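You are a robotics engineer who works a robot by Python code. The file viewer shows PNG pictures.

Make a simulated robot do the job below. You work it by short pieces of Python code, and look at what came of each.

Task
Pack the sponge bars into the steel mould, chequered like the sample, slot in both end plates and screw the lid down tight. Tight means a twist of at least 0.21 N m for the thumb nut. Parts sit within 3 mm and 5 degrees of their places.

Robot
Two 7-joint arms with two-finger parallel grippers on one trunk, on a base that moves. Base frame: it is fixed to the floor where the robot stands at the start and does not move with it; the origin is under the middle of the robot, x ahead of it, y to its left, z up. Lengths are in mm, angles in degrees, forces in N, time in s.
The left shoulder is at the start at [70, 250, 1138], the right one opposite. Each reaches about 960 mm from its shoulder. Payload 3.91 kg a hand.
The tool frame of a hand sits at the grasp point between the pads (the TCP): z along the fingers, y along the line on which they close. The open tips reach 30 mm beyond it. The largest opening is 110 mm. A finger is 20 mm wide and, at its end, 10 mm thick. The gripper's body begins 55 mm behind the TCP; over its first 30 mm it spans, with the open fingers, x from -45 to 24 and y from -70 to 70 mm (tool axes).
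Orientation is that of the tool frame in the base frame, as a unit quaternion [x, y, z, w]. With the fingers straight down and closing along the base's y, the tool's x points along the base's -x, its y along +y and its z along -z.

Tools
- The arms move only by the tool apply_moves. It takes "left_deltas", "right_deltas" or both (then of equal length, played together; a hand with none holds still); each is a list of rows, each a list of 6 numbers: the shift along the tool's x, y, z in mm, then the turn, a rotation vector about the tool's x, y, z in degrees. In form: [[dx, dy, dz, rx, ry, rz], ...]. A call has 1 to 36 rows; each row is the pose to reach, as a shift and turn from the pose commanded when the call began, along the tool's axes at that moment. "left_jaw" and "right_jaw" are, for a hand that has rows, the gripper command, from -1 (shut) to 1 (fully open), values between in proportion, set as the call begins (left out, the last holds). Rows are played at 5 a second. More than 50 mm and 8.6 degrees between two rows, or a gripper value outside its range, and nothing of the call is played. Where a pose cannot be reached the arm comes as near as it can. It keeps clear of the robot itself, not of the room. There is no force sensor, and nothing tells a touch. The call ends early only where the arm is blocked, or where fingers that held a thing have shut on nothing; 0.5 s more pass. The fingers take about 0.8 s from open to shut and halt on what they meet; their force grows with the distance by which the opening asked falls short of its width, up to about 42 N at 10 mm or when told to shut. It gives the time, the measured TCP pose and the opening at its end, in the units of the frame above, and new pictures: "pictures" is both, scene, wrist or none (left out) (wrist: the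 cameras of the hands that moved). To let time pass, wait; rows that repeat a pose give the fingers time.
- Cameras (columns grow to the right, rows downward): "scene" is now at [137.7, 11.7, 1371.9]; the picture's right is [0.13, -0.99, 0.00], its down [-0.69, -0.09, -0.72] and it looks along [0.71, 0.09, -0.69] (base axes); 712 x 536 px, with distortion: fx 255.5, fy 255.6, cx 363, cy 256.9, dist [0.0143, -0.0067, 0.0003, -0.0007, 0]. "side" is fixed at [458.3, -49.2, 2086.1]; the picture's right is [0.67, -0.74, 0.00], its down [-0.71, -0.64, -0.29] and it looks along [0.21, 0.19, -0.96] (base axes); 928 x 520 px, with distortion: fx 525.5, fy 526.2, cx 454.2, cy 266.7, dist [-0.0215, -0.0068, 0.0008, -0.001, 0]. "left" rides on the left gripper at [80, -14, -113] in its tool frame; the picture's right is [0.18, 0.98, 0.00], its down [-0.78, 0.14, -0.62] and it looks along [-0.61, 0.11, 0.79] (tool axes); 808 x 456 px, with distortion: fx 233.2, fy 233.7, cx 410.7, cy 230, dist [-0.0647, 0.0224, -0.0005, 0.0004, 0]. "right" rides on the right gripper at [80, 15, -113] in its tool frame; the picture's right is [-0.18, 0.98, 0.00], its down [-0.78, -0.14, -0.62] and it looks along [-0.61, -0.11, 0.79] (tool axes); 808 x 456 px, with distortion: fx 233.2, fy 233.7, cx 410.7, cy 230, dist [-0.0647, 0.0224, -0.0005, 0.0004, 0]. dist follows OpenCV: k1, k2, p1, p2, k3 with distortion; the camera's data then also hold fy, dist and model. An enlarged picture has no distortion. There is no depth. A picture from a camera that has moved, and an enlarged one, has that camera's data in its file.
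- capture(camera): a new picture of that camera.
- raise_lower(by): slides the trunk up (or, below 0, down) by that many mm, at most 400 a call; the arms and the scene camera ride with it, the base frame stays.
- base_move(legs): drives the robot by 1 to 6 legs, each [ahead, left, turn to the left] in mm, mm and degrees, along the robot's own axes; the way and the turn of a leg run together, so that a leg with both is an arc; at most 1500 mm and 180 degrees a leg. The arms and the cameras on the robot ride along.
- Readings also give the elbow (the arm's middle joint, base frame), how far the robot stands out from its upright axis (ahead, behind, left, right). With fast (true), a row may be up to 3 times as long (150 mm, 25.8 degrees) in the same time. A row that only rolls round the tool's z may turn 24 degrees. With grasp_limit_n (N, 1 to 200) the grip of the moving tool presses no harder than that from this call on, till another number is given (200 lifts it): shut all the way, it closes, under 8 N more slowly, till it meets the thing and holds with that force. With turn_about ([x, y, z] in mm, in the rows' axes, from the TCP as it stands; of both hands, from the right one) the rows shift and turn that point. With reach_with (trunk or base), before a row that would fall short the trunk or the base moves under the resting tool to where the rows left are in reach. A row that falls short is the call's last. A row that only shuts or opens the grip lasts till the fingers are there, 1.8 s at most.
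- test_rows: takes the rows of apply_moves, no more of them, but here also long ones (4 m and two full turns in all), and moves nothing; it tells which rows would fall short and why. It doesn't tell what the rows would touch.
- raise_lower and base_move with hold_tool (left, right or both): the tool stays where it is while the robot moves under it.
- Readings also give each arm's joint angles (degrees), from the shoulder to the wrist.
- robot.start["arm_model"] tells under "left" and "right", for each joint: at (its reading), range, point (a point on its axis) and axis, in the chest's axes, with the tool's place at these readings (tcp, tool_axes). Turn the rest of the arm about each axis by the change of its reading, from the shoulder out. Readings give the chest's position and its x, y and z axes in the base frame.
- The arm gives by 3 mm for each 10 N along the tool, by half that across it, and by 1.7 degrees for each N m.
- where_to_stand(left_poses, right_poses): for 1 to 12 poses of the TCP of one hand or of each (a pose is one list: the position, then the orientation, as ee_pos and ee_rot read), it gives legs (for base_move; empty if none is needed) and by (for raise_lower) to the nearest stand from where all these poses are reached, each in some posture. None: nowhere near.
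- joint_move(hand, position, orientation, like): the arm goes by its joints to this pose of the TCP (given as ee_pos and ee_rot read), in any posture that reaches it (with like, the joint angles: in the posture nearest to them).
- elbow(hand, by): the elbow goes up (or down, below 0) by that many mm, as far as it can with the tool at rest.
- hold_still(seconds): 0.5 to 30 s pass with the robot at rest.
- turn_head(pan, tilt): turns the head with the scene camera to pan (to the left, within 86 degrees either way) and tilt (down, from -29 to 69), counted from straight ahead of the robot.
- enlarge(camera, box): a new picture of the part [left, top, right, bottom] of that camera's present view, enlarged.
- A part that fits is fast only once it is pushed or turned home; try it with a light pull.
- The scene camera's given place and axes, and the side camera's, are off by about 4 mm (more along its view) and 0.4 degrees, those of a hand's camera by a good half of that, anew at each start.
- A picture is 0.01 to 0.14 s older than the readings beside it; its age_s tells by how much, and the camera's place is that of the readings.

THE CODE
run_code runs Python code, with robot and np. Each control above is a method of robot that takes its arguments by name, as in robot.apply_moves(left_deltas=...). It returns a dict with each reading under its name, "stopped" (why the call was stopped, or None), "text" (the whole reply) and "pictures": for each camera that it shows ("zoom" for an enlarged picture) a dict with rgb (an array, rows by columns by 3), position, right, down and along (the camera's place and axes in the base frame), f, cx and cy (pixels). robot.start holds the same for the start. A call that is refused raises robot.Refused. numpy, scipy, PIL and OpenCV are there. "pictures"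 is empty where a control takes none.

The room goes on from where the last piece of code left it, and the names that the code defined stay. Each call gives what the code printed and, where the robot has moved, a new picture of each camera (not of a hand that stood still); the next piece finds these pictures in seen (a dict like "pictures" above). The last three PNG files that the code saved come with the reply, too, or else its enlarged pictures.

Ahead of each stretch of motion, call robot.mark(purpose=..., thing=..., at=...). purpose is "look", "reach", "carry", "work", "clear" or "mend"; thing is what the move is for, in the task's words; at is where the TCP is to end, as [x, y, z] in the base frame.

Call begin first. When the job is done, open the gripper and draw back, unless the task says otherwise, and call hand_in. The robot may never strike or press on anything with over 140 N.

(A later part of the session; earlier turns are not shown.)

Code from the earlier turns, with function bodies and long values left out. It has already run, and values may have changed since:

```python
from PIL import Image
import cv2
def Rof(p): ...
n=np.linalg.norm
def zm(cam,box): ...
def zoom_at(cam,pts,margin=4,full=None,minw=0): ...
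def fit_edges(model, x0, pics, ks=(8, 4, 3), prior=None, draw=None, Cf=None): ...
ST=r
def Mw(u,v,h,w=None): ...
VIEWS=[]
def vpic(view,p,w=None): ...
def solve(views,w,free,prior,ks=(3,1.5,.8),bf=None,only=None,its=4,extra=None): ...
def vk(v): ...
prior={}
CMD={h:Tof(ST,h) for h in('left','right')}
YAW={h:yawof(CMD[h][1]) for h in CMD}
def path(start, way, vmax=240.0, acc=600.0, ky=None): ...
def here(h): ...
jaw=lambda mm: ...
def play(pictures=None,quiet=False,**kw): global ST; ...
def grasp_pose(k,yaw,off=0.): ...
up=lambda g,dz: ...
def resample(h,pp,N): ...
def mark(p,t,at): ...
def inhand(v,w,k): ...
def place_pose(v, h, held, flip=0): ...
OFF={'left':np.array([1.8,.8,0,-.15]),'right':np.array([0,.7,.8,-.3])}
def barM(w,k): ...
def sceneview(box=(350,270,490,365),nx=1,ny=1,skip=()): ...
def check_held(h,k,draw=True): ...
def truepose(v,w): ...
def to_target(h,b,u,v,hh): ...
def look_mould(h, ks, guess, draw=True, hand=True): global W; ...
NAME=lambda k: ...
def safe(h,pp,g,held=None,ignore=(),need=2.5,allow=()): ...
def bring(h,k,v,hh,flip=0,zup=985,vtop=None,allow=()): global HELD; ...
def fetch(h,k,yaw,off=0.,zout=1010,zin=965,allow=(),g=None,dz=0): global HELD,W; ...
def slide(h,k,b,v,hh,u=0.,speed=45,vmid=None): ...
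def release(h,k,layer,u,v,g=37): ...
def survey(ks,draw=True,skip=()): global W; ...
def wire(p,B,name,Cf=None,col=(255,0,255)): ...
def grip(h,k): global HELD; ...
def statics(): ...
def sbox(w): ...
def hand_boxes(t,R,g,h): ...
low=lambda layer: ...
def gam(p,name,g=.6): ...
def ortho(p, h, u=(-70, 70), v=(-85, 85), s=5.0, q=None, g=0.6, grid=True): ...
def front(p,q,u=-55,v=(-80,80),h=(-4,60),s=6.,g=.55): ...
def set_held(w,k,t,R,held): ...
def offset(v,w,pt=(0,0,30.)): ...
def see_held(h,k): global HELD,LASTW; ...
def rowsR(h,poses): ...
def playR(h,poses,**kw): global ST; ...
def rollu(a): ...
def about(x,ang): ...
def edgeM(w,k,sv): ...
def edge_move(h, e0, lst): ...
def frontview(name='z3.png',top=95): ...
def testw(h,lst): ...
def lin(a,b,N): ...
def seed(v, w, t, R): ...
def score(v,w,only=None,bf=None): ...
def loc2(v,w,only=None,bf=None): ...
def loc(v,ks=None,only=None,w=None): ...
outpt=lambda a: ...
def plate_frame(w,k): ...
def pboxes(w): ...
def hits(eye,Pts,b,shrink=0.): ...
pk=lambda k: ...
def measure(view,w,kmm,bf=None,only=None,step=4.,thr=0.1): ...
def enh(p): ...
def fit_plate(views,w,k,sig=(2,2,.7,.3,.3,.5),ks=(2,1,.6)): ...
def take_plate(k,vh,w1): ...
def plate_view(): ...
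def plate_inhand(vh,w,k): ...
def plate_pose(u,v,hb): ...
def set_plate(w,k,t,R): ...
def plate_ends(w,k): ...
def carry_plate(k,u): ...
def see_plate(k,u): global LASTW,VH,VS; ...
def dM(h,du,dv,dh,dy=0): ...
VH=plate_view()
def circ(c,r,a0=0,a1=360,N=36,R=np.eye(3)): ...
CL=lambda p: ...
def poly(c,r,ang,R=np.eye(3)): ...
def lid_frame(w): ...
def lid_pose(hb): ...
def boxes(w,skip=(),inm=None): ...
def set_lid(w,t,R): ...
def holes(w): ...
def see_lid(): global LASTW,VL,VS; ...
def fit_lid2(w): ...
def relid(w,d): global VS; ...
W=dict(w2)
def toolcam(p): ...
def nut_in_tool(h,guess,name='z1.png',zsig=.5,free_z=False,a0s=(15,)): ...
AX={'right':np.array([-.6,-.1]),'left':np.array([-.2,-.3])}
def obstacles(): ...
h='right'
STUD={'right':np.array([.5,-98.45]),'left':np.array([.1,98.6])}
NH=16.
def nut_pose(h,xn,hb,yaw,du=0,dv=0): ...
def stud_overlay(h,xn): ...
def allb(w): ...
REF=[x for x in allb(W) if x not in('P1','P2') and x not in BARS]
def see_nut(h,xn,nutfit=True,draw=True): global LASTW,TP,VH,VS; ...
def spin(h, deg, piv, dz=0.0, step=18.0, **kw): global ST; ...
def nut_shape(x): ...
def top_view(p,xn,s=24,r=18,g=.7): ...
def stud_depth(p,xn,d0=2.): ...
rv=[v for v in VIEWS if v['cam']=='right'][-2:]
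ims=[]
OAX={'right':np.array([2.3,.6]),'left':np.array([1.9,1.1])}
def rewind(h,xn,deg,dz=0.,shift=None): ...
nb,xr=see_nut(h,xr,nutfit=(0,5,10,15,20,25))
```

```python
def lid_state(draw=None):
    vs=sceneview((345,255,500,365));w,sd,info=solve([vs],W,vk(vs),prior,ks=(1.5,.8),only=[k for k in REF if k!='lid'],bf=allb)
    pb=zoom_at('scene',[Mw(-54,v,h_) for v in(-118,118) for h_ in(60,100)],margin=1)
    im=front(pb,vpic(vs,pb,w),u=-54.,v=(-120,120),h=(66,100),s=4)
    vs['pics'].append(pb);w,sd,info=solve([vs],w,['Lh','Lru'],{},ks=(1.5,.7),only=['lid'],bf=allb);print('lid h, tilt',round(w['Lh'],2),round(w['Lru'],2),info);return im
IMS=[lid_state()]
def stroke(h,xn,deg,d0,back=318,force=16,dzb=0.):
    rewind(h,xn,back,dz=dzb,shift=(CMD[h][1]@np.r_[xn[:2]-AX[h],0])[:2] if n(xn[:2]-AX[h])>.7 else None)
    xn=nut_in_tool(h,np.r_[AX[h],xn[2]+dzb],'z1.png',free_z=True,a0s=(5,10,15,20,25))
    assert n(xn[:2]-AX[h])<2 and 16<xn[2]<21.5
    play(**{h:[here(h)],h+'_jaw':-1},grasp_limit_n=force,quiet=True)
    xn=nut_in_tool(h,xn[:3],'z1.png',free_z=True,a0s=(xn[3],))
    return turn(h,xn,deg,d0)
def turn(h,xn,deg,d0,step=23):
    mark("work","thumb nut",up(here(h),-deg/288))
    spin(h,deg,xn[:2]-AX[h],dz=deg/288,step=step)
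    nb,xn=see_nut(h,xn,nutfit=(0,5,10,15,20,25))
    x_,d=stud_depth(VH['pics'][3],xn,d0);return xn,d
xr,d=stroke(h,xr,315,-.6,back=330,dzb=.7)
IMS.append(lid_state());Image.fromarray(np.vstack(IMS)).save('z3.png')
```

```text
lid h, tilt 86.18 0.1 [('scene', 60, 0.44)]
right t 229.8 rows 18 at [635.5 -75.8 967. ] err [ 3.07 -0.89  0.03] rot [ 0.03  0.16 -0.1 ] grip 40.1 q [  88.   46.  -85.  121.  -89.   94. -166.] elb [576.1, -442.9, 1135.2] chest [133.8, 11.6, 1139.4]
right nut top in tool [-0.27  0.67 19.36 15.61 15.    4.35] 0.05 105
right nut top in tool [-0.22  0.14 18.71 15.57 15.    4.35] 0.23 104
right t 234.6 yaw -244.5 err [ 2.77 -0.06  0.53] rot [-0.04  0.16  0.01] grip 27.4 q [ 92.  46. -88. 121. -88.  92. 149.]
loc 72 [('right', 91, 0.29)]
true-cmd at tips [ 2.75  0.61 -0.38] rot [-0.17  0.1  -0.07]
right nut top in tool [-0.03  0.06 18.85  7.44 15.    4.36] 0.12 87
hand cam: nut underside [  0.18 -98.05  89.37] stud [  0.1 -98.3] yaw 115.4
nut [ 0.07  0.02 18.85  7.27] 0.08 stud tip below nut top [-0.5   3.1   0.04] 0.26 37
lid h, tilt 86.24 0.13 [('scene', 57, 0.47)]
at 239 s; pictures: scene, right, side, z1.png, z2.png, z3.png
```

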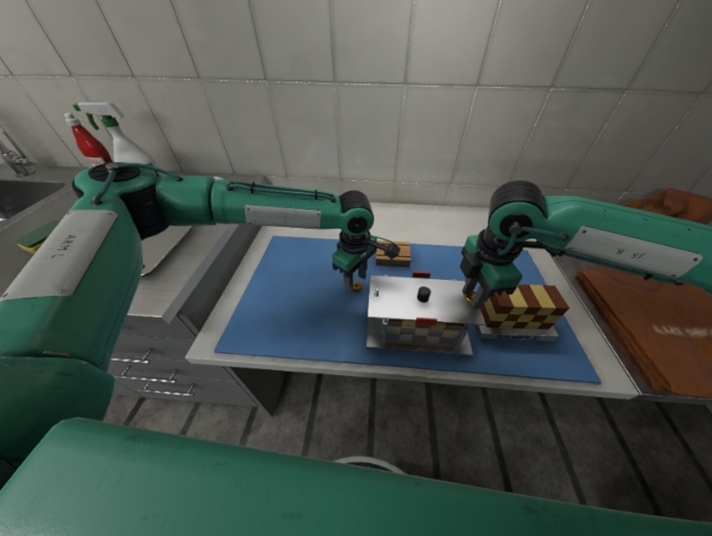

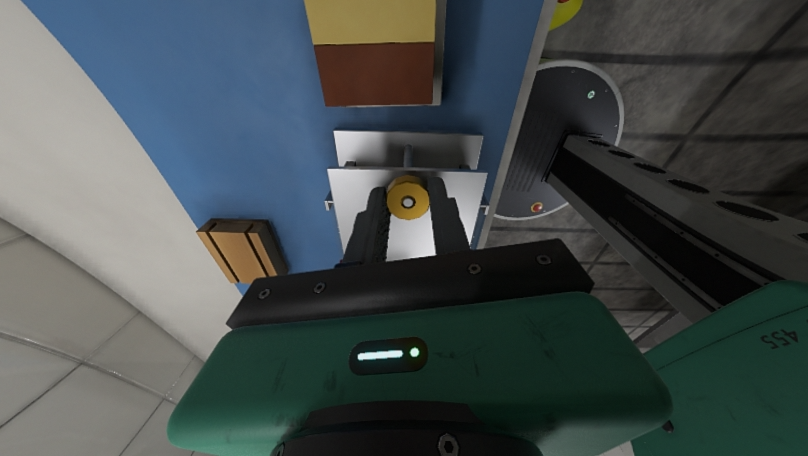

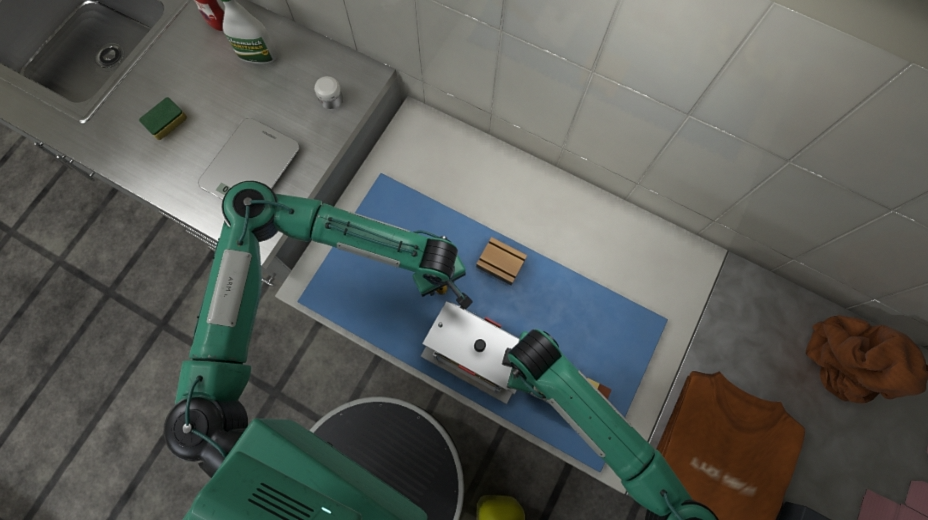

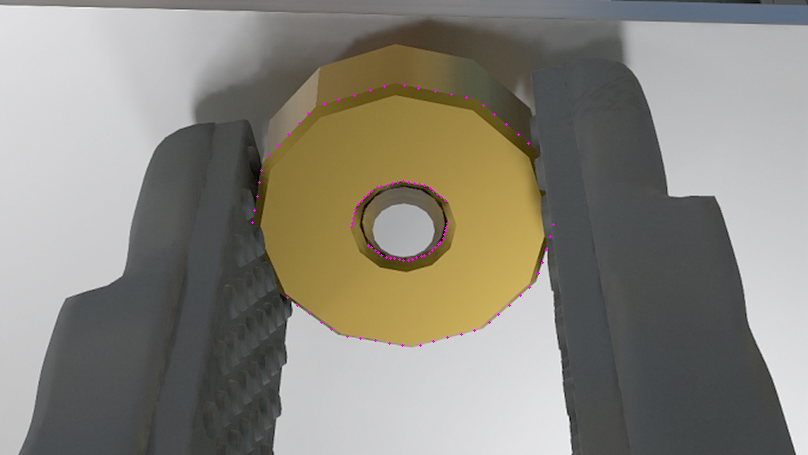

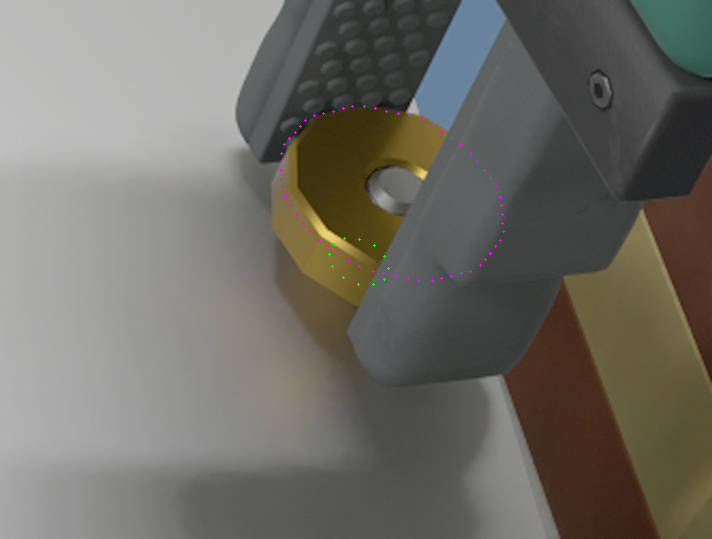

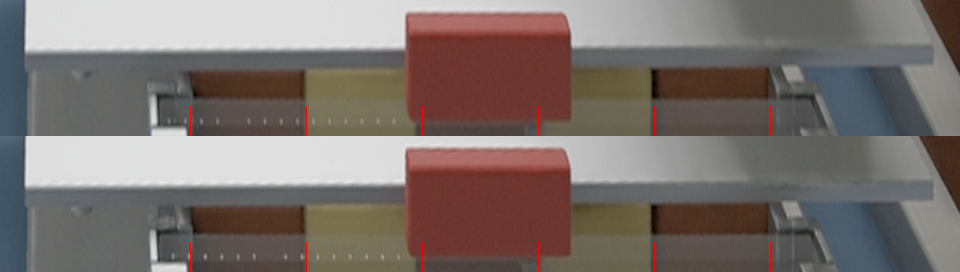

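```python
xl=nut_in_tool('left',[1,-1,41.3],'z2.png',free_z=True)
a=here('right');deg=315-((xr[3]+315-15)%30);b_=a+[0,0,0,deg]
N=int(np.ceil(deg/23))+1;v=np.ones(N);v[0]=v[-1]=.5;s=np.r_[0,0,np.cumsum(v)/v.sum()];pR=np.array([a+(b_-a)*x for x in s])
t,R=CMD['left'];tg=np.r_[t+R@np.array([xl[0]-AX['left'][0],xl[1]-AX['left'][1],xl[2]-19]),YAW['left']]
pL=resample('left',path(here('left'),[(*tg,0,40)]),len(pR));safe('left',pL,42)
mark("reach","thumb nut",tg+OFF['left'])
play(left=pL,right=pR,right_jaw=jaw(40))
xr=nut_in_tool('right',np.r_[AX['right'],18.8],'z1.png',free_z=True,a0s=(5,10,15,20,25))
h='left';xl=nut_in_tool(h,[0,-.3,19],'z2.png',free_z=True)
assert n(xl[:2])<2.5 and abs(xl[2]-19)<2
play(left=[here(h)],left_jaw=-1,grasp_limit_n=16)
xl=nut_in_tool(h,xl[:3],'z2.png',free_z=True)
a=here(h);OFF[h]=np.array([2.,1.2,-.4,.1]);tg=nut_pose(h,xl,113,82)-OFF[h];top=up(tg,30)
pp=path(a,[(*a[:2],top[2],a[3],45),(*top,20),(*tg,0,70)]);safe(h,pp,29,(xl[:3]+[0,0,8],np.eye(3),np.array([15,15,8.])))
mark("carry","thumb nut",nut_pose(h,xl,93,82));play(left=pp)
nb,xl=see_nut(h,xl);stud_overlay(h,xl)
```

```text
left nut top in tool [ 0.99 -1.   41.43 15.34 15.    4.33] 0.25 102
rows 17 near {('fp', 'table'): (4.8, 16), ('fm', 'table'): (4.8, 16)}
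left t 246.1 rows 17 at [666.7 188.4 861.9] err [ 0.8   0.31 -0.47] rot [-0.09 -0.07 -0.  ] grip 42.4 q [  91.   28. -103.  101.   88.  -77.  133.] elb [484.3, 502.5, 1140.0] chest [133.1, 11.0, 1136.9]
right t 246.1 rows 17 at [635.4 -75.2 966.5] err [ 3.27 -0.46  0.63] rot [-0.18  0.29  0.06] grip 40.6 q [  89.   46.  -86.  121.  -89.   94. -158.] elb [576.9, -441.4, 1133.4] chest [133.1, 11.0, 1136.9]
right nut top in tool [-0.44 -0.14 18.63 15.17 15.    4.37] 0.03 98
left nut top in tool [-1.23  0.75 19.06 15.22 15.    4.34] 0.23 103
left t 247.1 rows 1 at [666.2 188.6 862.2] err [ 0.3   0.51 -0.17] rot [ 0.06  0.32 -0.  ] grip 28.1 q [  91.   28. -103.  101.   88.  -77.  133.] elb [481.4, 502.5, 1137.6] chest [132.7, 11.0, 1136.9]
left nut top in tool [-0.95 -0.25 19.35 15.62 15.    4.34] 0.26 101
rows 9 near {('held', 'table'): (3.1, 0), ('held', 'studL'): (6.0, 8)}
left t 250.4 rows 9 at [589.2 116.2 990.4] err [1.9  1.05 0.37] rot [ 0.21  0.64 -0.01] grip 28.1 q [102.  24. -96. 113. 100. -85. 160.] elb [492.3, 472.4, 1216.7] chest [132.9, 10.8, 1137.3]
loc 40 [('left', 70, 0.62)]
true-cmd at tips [ 2.05  1.97 -0.19] rot [0.16 0.54 0.25]
left nut top in tool [-0.91 -0.25 19.19 15.36 15.    4.36] 0.24 104
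hand cam: nut underside [  0.26  99.33 113.36] stud [ 0.1 98.6] yaw 82.15
hand px per mm u,v [[-14.     2.58]] [[ 2.73 12.89]] [[403.59 187.71]]
scene px per mm u,v,h [array([ 0.28, -5.67]), array([-7.37, -0.47]), array([ 0.33, -4.74])]
at 250 s; pictures: scene, right, left, side, z1.png, z2.png
```

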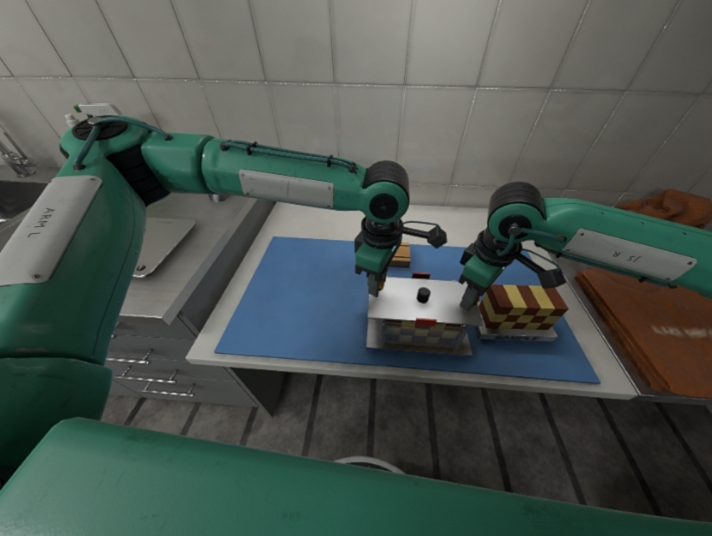

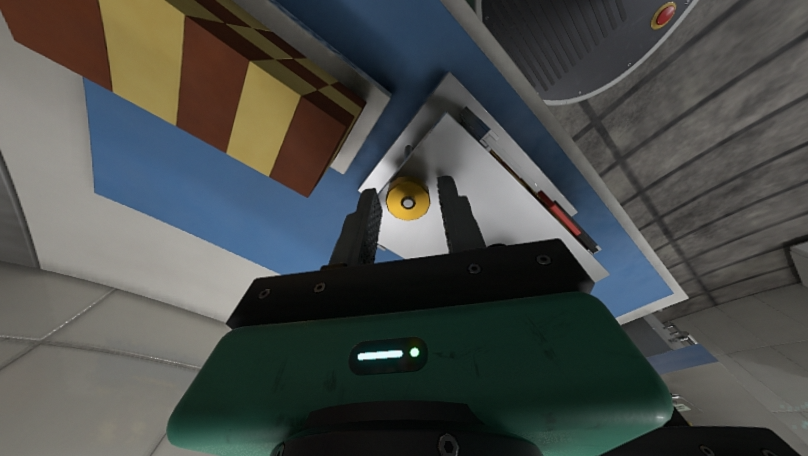

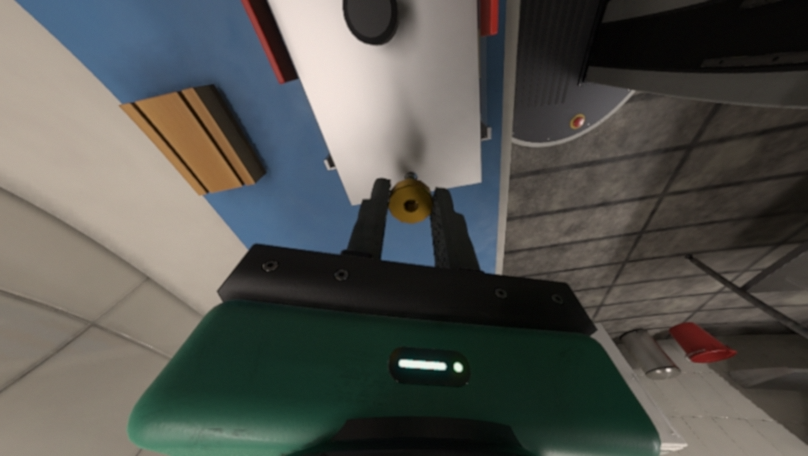

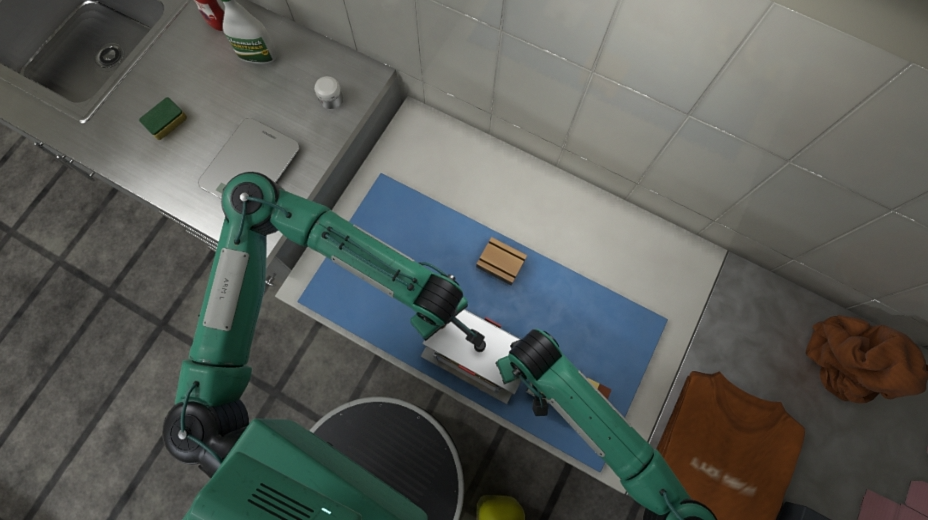

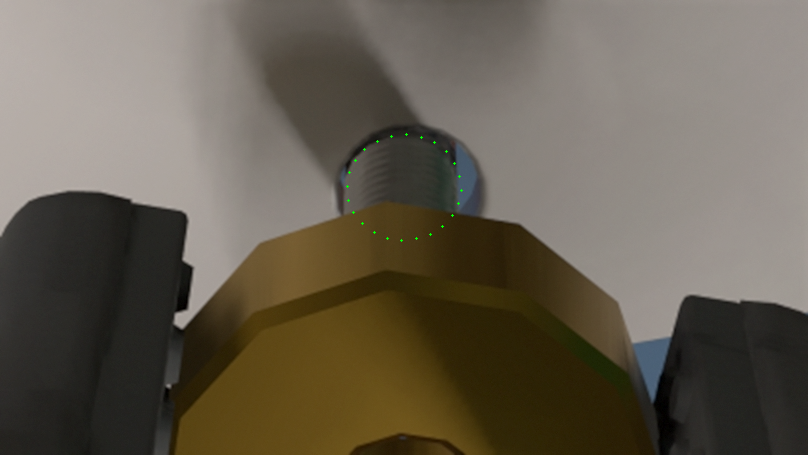

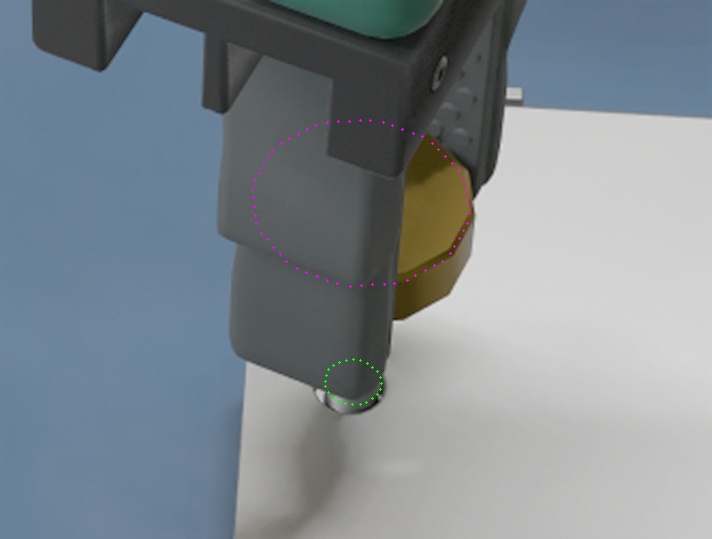

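```python
import inspect
print(h,xl,xr)
print(here('left'),here('right'))
print({k:v for k,v in ST.items() if k not in('pictures','text')})
```

```text
left [-0.91 -0.25 19.19 15.36 15.    4.36] [-0.44 -0.14 18.63 15.17 15.    4.37]
[587.3  115.15 990.03  81.9 ] [632.13 -74.74 965.87  63.03]
{'stopped': None, 'time': 250.4, 'left_ee_pos': [589.2, 116.2, 990.4], 'left_ee_rot': [-0.655, 0.755, 0.005, -0.003], 'left_grip_width': 28.1, 'left_joint angles': [102.3, 23.6, -96.4, 113.0, 100.0, -84.6, 160.3], 'left_elbow': [492.3, 472.4, 1216.7], 'right_ee_pos': [634.0, -75.5, 966.0], 'right_ee_rot': [-0.522, 0.853, -0.001, -0.001], 'right_grip_width': 40.6, 'right_joint angles': [89.3, 45.7, -85.7, 120.7, -88.7, 93.6, -158.0], 'right_elbow': [576.9, -439.8, 1137.1], "left joints allow a turn about the tool's z of": [330.0, -10.0], 'trunk travel left (down, up)': [-573.0, 367.0], 'robot x, y, heading': [129.7, 11.2, 10.1], 'stands out': [542.0, 290.0, 458.0, 594.0], 'chest position': [132.9, 10.8, 1137.3], 'chest axes': [[0.9851, 0.172, -0.004], [-0.172, 0.9851, 0.0007], [0.0041, 0.0001, 1.0]], 'head pan, tilt': [7.3, 43.7]}
at 250 s; pictures: none, as the robot has not moved
```

```python
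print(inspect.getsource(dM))
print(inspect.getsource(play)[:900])
print(AX,STUD,OFF,NH)
nb,xl=see_nut('left',xl)
stud_overlay('left',xl)
```

```text
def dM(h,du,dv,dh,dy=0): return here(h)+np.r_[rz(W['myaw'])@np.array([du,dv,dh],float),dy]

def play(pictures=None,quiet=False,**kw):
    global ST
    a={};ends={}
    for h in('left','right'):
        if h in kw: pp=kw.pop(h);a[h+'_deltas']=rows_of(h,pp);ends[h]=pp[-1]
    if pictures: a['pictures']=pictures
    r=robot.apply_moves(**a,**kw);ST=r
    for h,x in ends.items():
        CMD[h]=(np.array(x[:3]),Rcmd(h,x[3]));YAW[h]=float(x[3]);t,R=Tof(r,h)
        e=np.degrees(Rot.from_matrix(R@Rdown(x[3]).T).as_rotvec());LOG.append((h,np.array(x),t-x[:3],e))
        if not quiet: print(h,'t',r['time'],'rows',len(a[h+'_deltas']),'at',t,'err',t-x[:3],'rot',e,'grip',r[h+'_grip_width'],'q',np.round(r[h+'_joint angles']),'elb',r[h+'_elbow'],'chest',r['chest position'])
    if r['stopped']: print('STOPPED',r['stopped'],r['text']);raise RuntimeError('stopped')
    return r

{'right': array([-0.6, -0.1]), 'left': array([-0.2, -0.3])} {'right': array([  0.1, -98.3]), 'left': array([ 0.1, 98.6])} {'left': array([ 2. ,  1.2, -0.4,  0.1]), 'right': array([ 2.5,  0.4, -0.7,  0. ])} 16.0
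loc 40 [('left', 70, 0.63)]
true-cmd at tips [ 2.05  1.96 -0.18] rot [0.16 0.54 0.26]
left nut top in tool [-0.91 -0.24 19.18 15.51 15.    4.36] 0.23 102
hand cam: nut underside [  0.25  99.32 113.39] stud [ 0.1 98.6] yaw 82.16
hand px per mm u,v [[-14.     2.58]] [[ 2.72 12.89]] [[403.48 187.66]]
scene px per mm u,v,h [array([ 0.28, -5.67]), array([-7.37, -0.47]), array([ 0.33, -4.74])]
at 250 s; pictures: z1.png, z2.png
```

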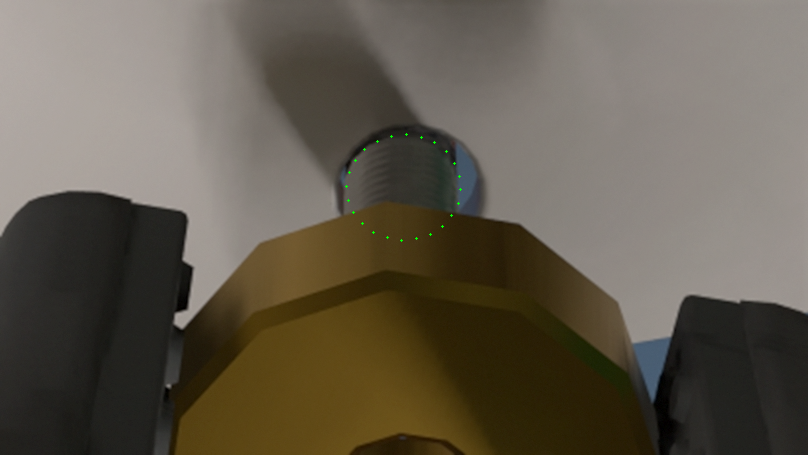

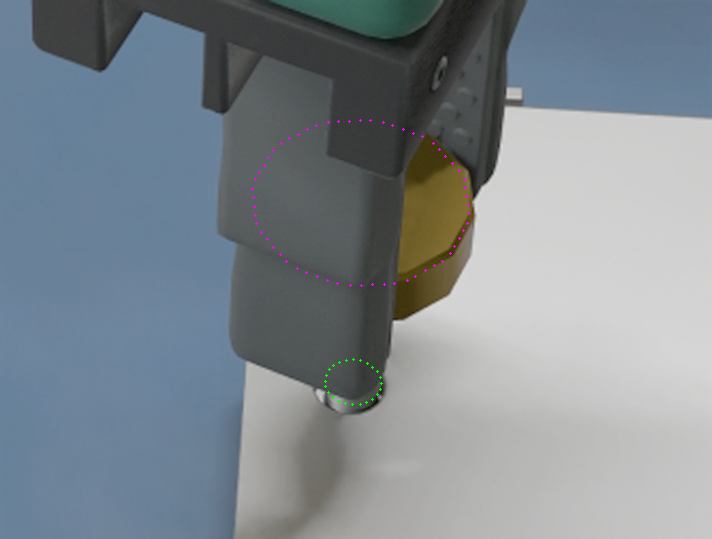

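```python
h='left'
pp=[dM(h,.1,-.6,-2),dM(h,.1,-.6,-5),dM(h,.1,-.6,-8),dM(h,.1,-.6,-11)]
mark("carry","thumb nut",dM(h,.1,-.6,-22))
play(left=pp)
nb,xl=see_nut('left',xl)
```

```text
left t 251.6 rows 4 at [589.5 115.8 979.9] err [1.96 1.21 0.87] rot [ 0.2   0.47 -0.01] grip 28.1 q [101.  24. -97. 113.  99. -84. 160.] elb [491.3, 472.3, 1210.0] chest [132.9, 10.9, 1137.3]
loc 36 [('left', 68, 0.93)]
true-cmd at tips [2.13 1.79 0.25] rot [0.14 0.45 0.29]
left nut top in tool [-0.86 -0.26 19.11 15.57 15.    4.34] 0.21 106
hand cam: nut underside [  0.4   98.48 102.89] stud [ 0.1 98.6] yaw 82.18
at 253 s; pictures: scene, left, side, z1.png, z2.png
```

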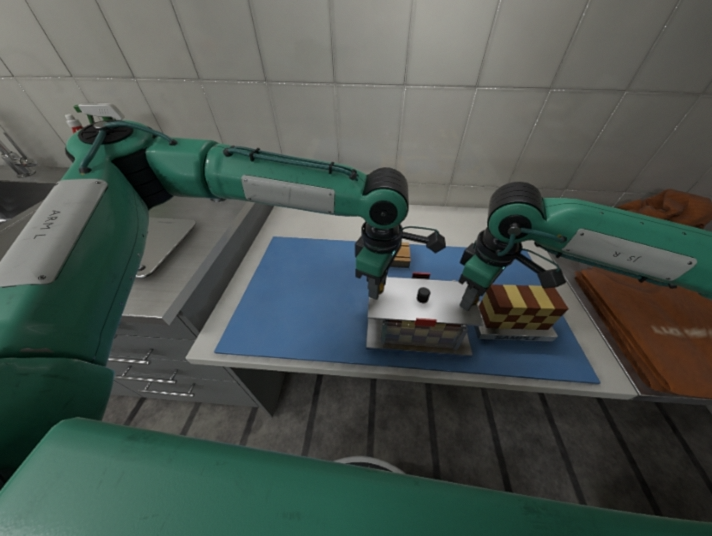

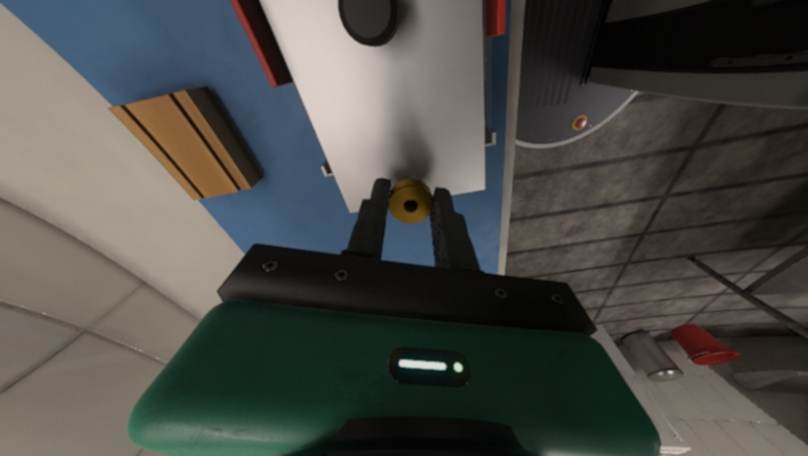

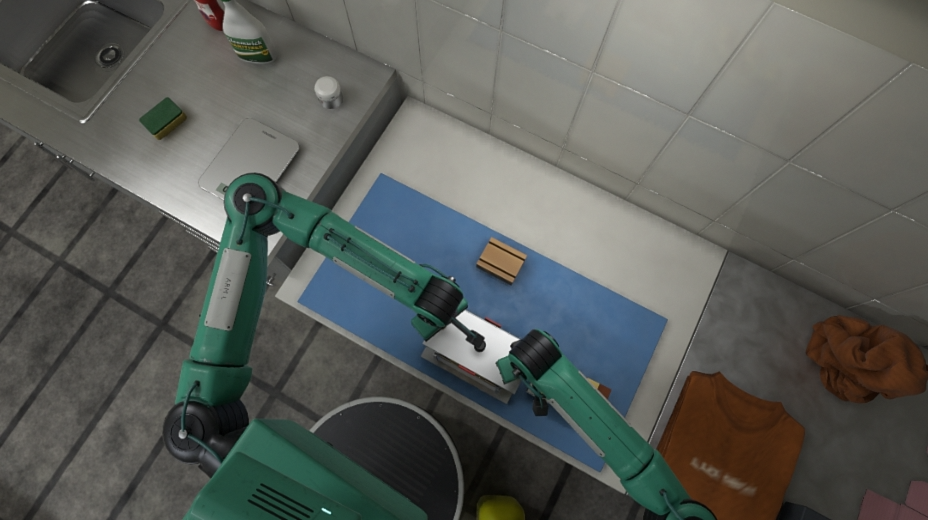

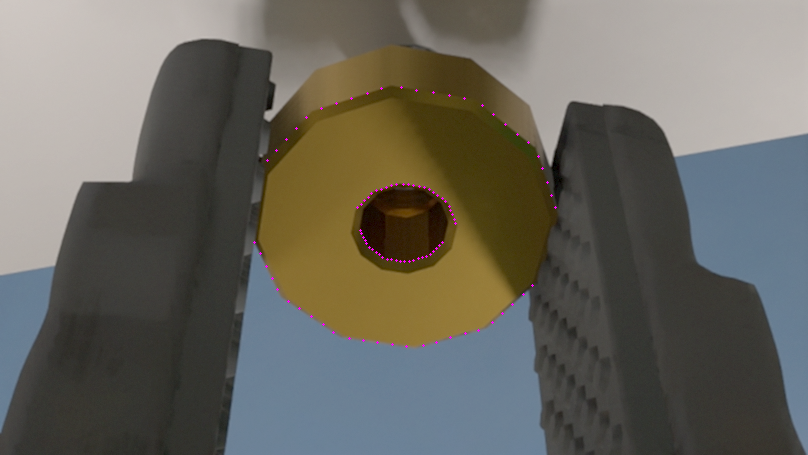

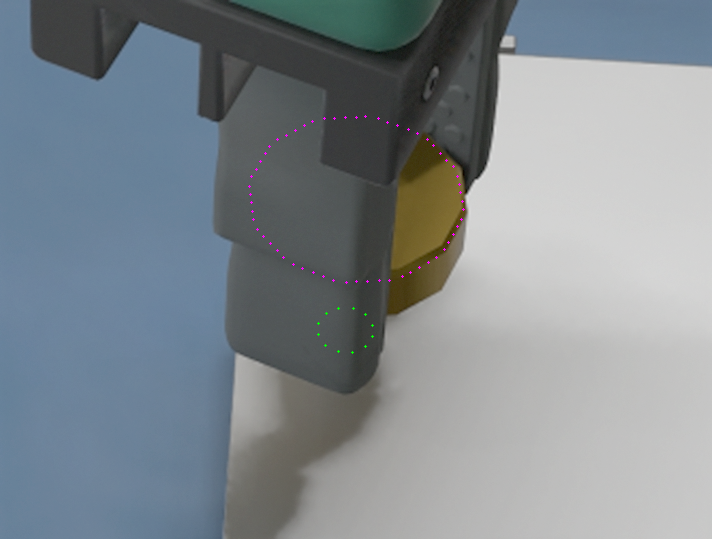

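```python
pp=[dM(h,0,0,-3.5),dM(h,0,0,-7),dM(h,0,0,-9.5),dM(h,0,0,-11)]
play(left=pp)
nb,xl=see_nut('left',xl)
x_,dl=stud_depth(VH['pics'][3],xl,2.8)
```

```text
left t 254.2 rows 4 at [588.4 115.3 969.5] err [0.86 0.71 1.47] rot [ 0.2   0.47 -0.01] grip 27.3 q [100.  23. -98. 113.  98. -83. 161.] elb [493.4, 471.6, 1203.0] chest [133.5, 11.4, 1138.1]
loc 39 [('left', 58, 0.41)]
true-cmd at tips [1.95 1.66 1.42] rot [0.06 0.36 0.26]
left nut top in tool [-1.91 -0.2  19.48 22.21 15.    4.35] 0.23 93
hand cam: nut underside [ 0.51 99.38 92.69] stud [ 0.1 98.6] yaw 82.16
nut [-1.69 -0.29 19.48 21.72] 0.05 stud tip below nut top [2.94 3.1  0.02] 0.01 37
at 257 s; pictures: scene, left, side, z1.png, z2.png
```

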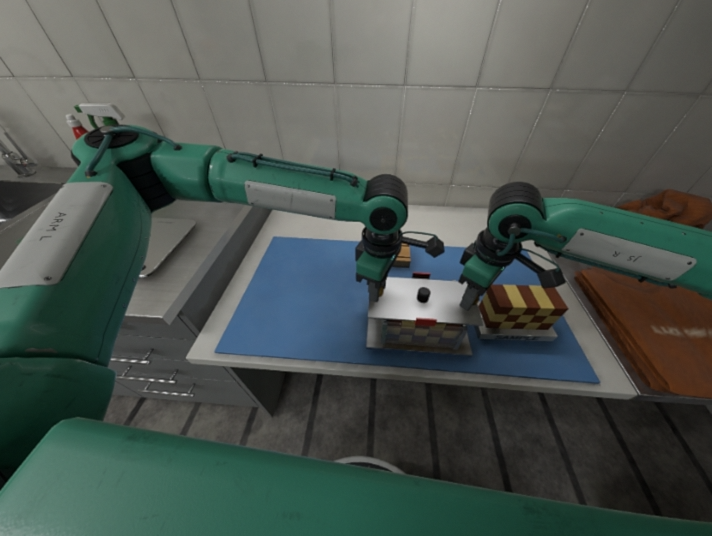

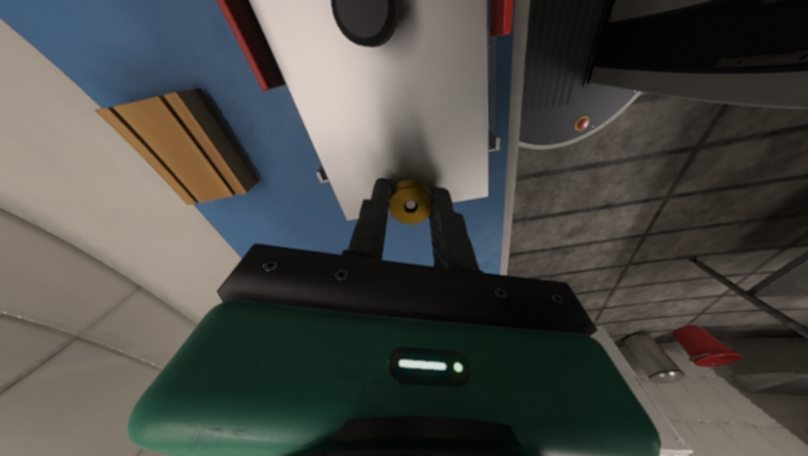

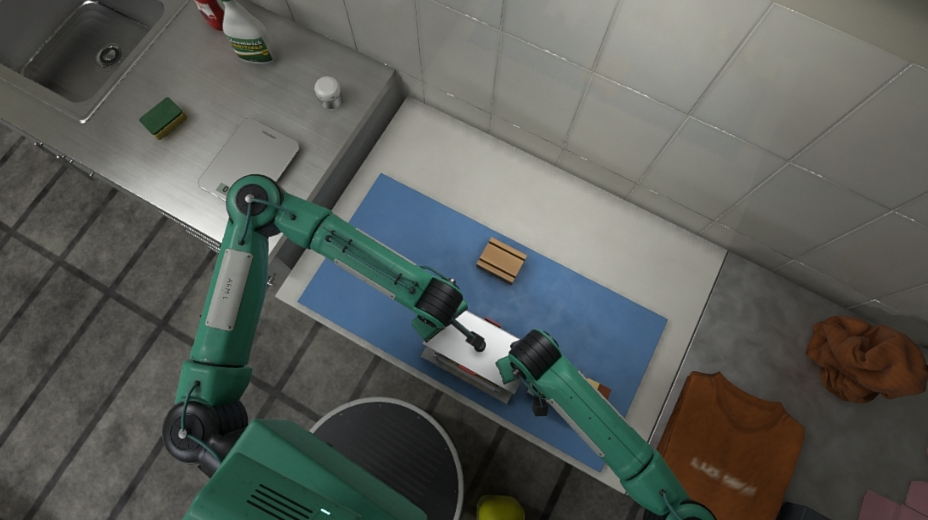

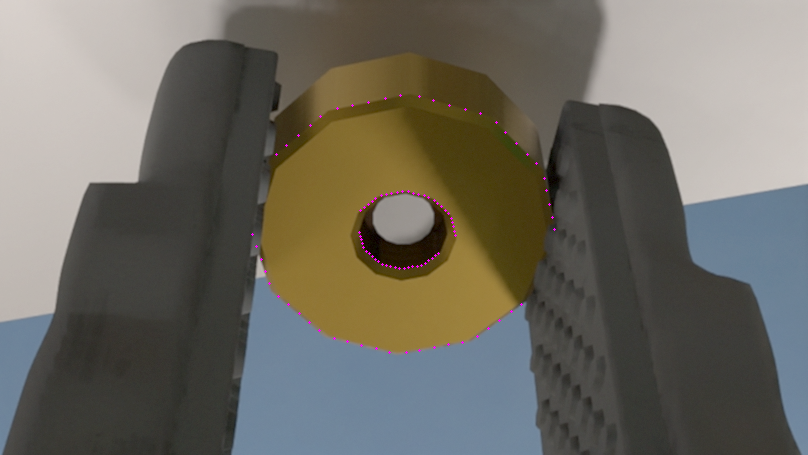

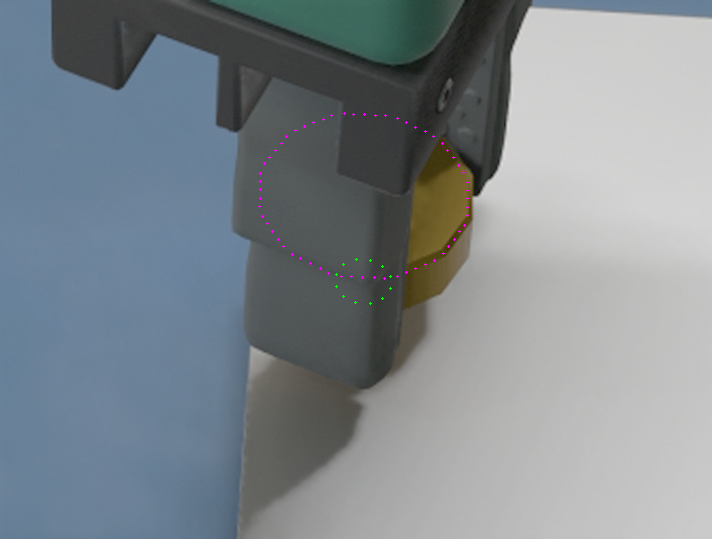

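```python
xl[0]=-1.7
xl,dl=turn('left',xl,315,1.85)
```

```text
left t 260.9 yaw -233.1 err [1.07 0.35 1.97] rot [ 0.36  0.21 -0.13] grip 27.3 q [  93.   24.  -90.  113.   93.  -90. -154.]
loc 75 [('left', 106, 0.53)]
true-cmd at tips [1.64 1.03 1.15] rot [0.38 0.08 0.07]
left nut top in tool [-1.98 -0.24 19.29 22.26 15.    4.35] 0.19 87
hand cam: nut underside [-0.2  99.17 91.53] stud [ 0.1 98.6] yaw 126.97
nut [-1.84 -0.02 19.29 21.85] 0.28 stud tip below nut top [ 1.96  3.1  -0.28] 0.13 37
at 265 s; pictures: scene, left, side, z1.png, z2.png
```

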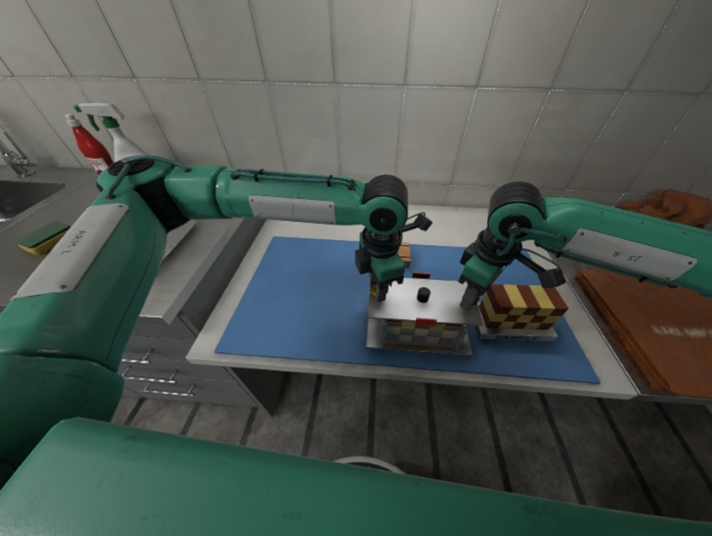

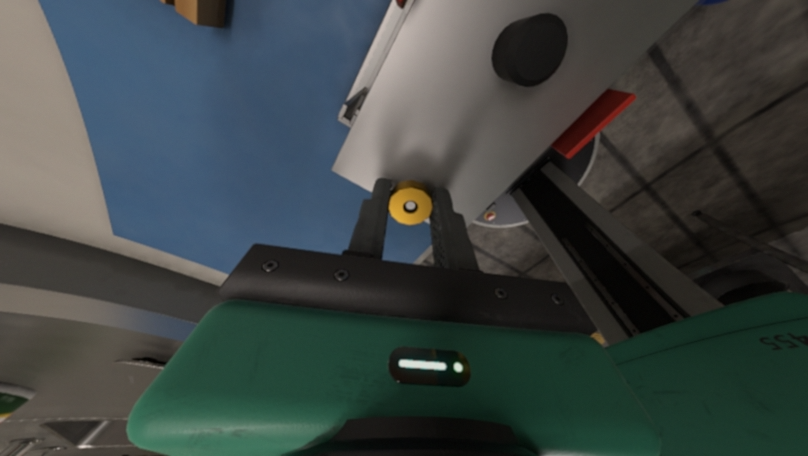

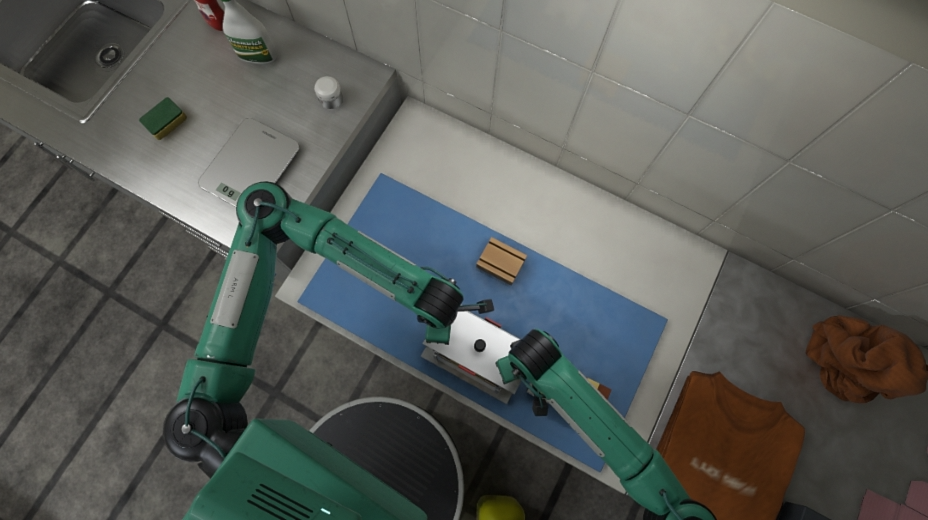

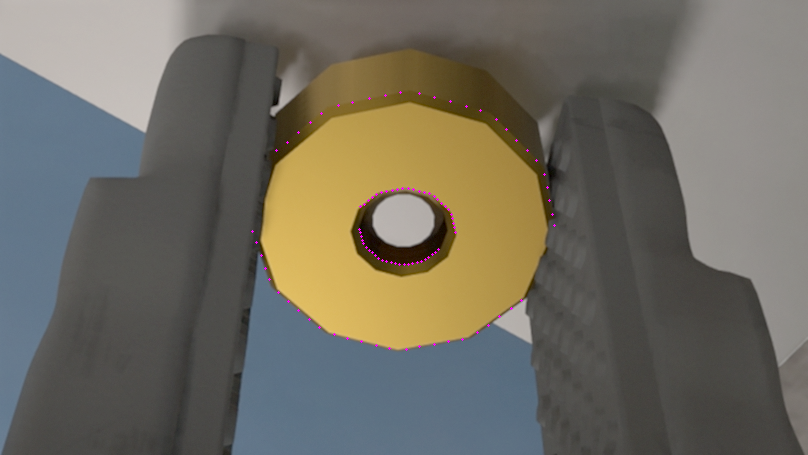

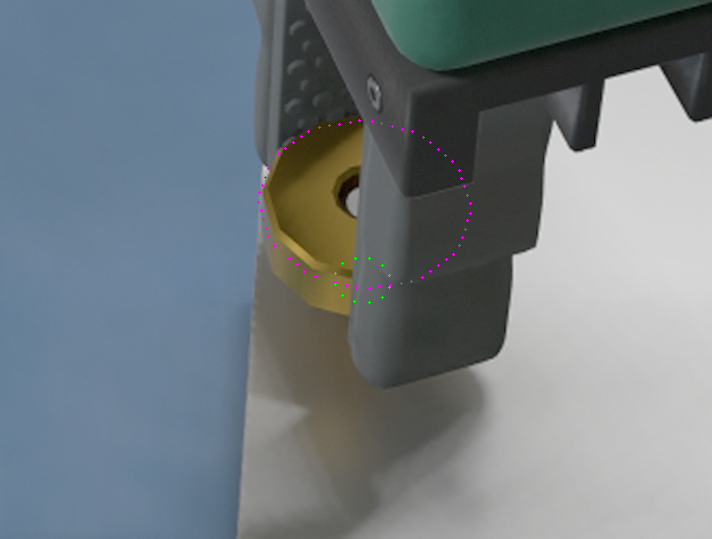

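```python
xl[2]-=1.0
xl,dl=stroke('left',xl,315,0.85,back=318,dzb=0.8)
```

```text
left t 268.7 rows 16 at [589.5 116.9 966.7] err [ 1.99  0.55 -1.03] rot [0.18 0.37 0.2 ] grip 40.3 q [100.  24. -97. 113.  97. -84. 139.] elb [495.7, 469.1, 1200.5] chest [134.2, 11.3, 1135.4]
left nut top in tool [-1.21  0.19 17.96 15.1  15.    4.36] 0.27 103
left nut top in tool [-0.93 -0.22 18.19 15.6  15.    4.35] 0.24 103
left t 273.4 yaw -255.4 err [ 1.42 -0.63  0.06] rot [0.16 0.02 3.84] grip 29.2 q [  91.   24.  -88.  114.   92.  -92. -172.]
loc 46 [('left', 63, 0.51)]
true-cmd at tips [ 1.37  0.53 -0.83] rot [ 0.17 -0.09  4.11]
left nut top in tool [-0.91 -0.25 18.22 15.21 15.    4.32] 0.18 97
hand cam: nut underside [-0.06 99.21 90.31] stud [ 0.1 98.6] yaw 108.75
nut [-0.71 -0.18 18.22 15.42] 0.19 stud tip below nut top [ 0.77  3.1  -0.12] 0.02 37
at 277 s; pictures: scene, left, side, z1.png, z2.png
```

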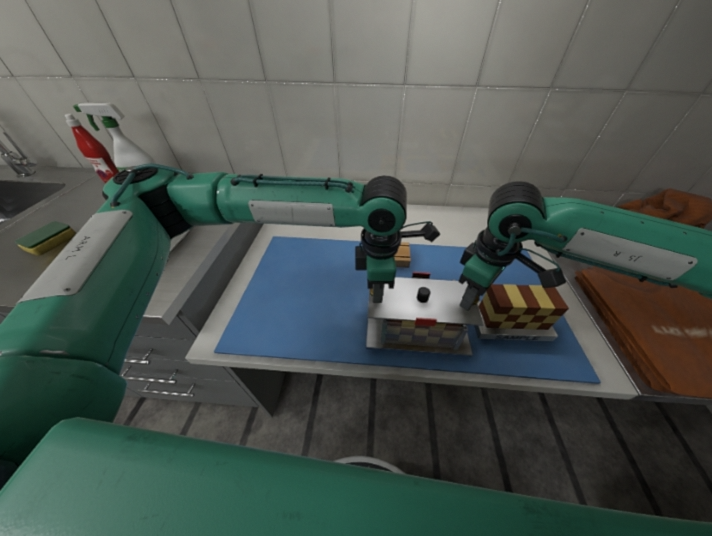

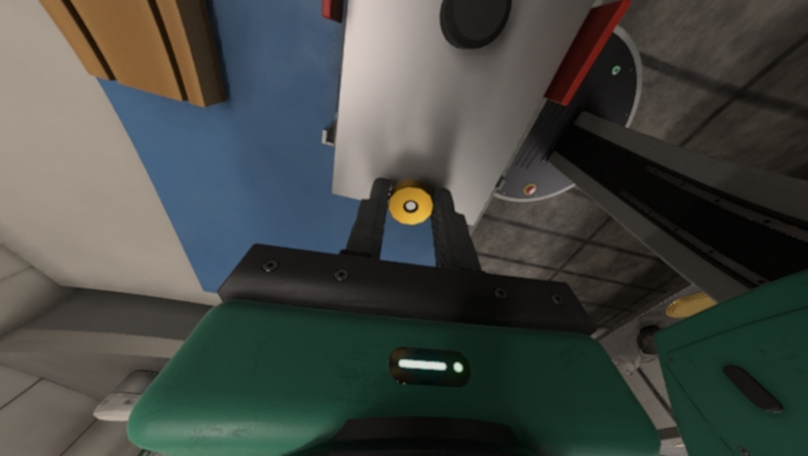

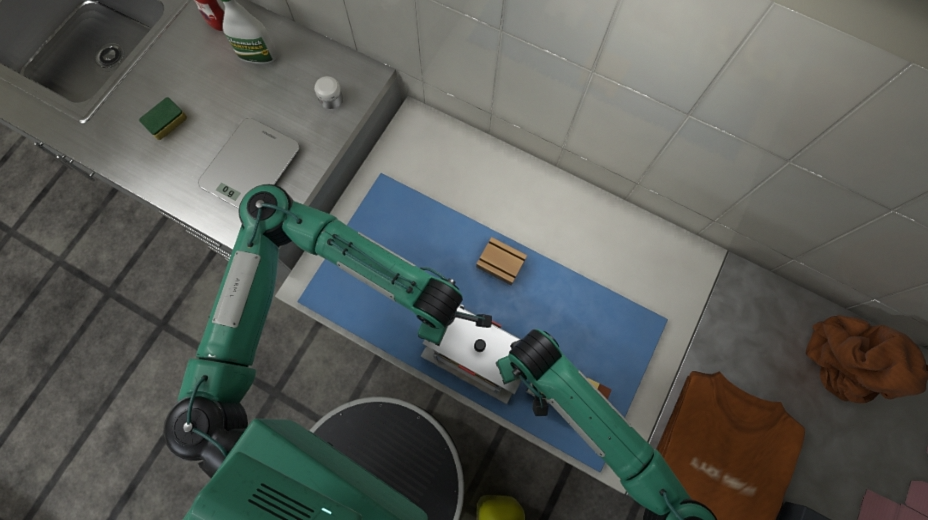

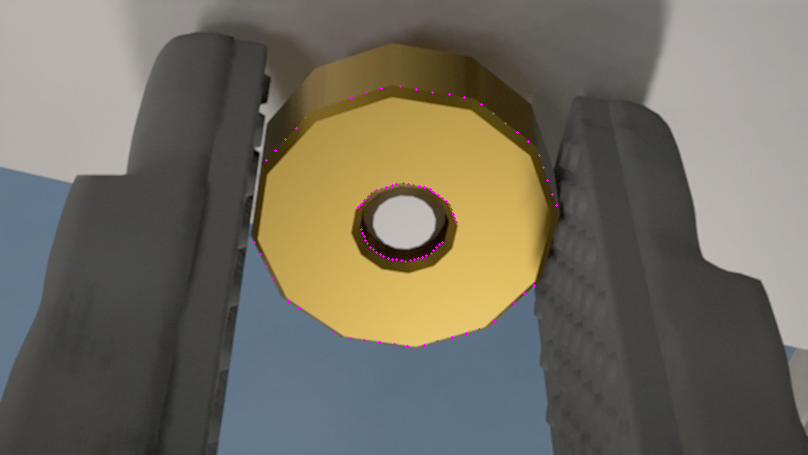

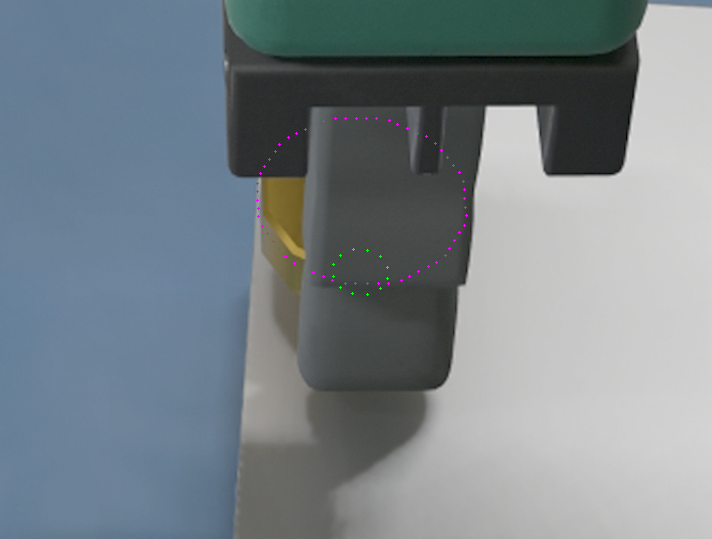

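```python
print(ST['text'])
print(here('left'),CMD['left'])
r=robot.test_rows(left_deltas=[[0,0,0,0,0,0]]);print(r['text'])
for a in (1,2,3,4,5,6,8):
    r=robot.test_rows(left_deltas=[[0,0,0,0,0,a]]);print(a,r['text'][:300])
```

```text
time: 273.4
left_ee_pos: [589.5, 115.7, 966.7]
left_ee_rot: [0.811, -0.584, -0.001, -0.001]
left_grip_width: 29.2
left_joint angles: [90.8, 24.0, -87.5, 113.5, 91.6, -92.5, -171.8]
left_elbow: [496.7, 478.1, 1142.6]
left hand out of reach, approached as far as the arm can: row 15 (row 15: joint 7 at its end (1 is at the shoulder); short by 0.0 mm and 4.0 degrees)
right_ee_pos: [634.3, -75.6, 965.9]
right_ee_rot: [-0.522, 0.853, -0.001, -0.001]
right_grip_width: 40.6
right_joint angles: [89.5, 45.7, -85.8, 120.7, -88.5, 93.6, -158.0]
right_elbow: [579.8, -440.2, 1138.6]
left joints allow a turn about the tool's z of: [0.0, -340.0]
trunk travel left (down, up): [-573.0, 367.0]
robot x, y, heading: [129.7, 11.2, 10.1]
stands out: [542.0, 290.0, 458.0, 594.0]
chest position: [133.5, 11.8, 1135.9]
chest axes: [[0.9851, 0.1719, -0.004], [-0.1719, 0.9851, 0.0008], [0.0041, -0.0001, 1.0]]
head pan, tilt: [7.3, 43.7]
[ 588.08  116.33  966.64 -255.36] (array([588.08, 116.33, 966.64]), array([[ 0.25, -0.97,  0.  ],
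       [-0.97, -0.25,  0.  ],
       [ 0.  ,  0.  , -1.  ]]))
every row is in reach
1 every row is in reach
2 every row is in reach
3 left hand would fall short: row 1 (row 1: joint 7 at its end (1 is at the shoulder); short by 0.0 mm and 3.0 degrees; another posture of the arm reaches the last pose; with reach_with the robot looks for a place from which the rows are in reach)
4 left hand would fall short: row 1 (row 1: joint 7 at its end (1 is at the shoulder); short by 0.0 mm and 4.0 degrees; another posture of the arm reaches the last pose; with reach_with the robot looks for a place from which the rows are in reach)
5 left hand would fall short: row 1 (row 1: joint 7 at its end (1 is at the shoulder); short by 0.0 mm and 5.0 degrees; another posture of the arm reaches the last pose; with reach_with the robot looks for a place from which the rows are in reach)
6 left hand would fall short: row 1 (row 1: joint 7 at its end (1 is at the shoulder); short by 0.0 mm and 6.0 degrees; another posture of the arm reaches the last pose; with reach_with the robot looks for a place from which the rows are in reach)
8 left hand would fall short: row 1 (row 1: joint 7 at its end (1 is at the shoulder); short by 0.0 mm and 8.0 degrees; another posture of the arm reaches the last pose; with reach_with the robot looks for a place from which the rows are in reach)
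at 280 s; pictures: scene, side
```

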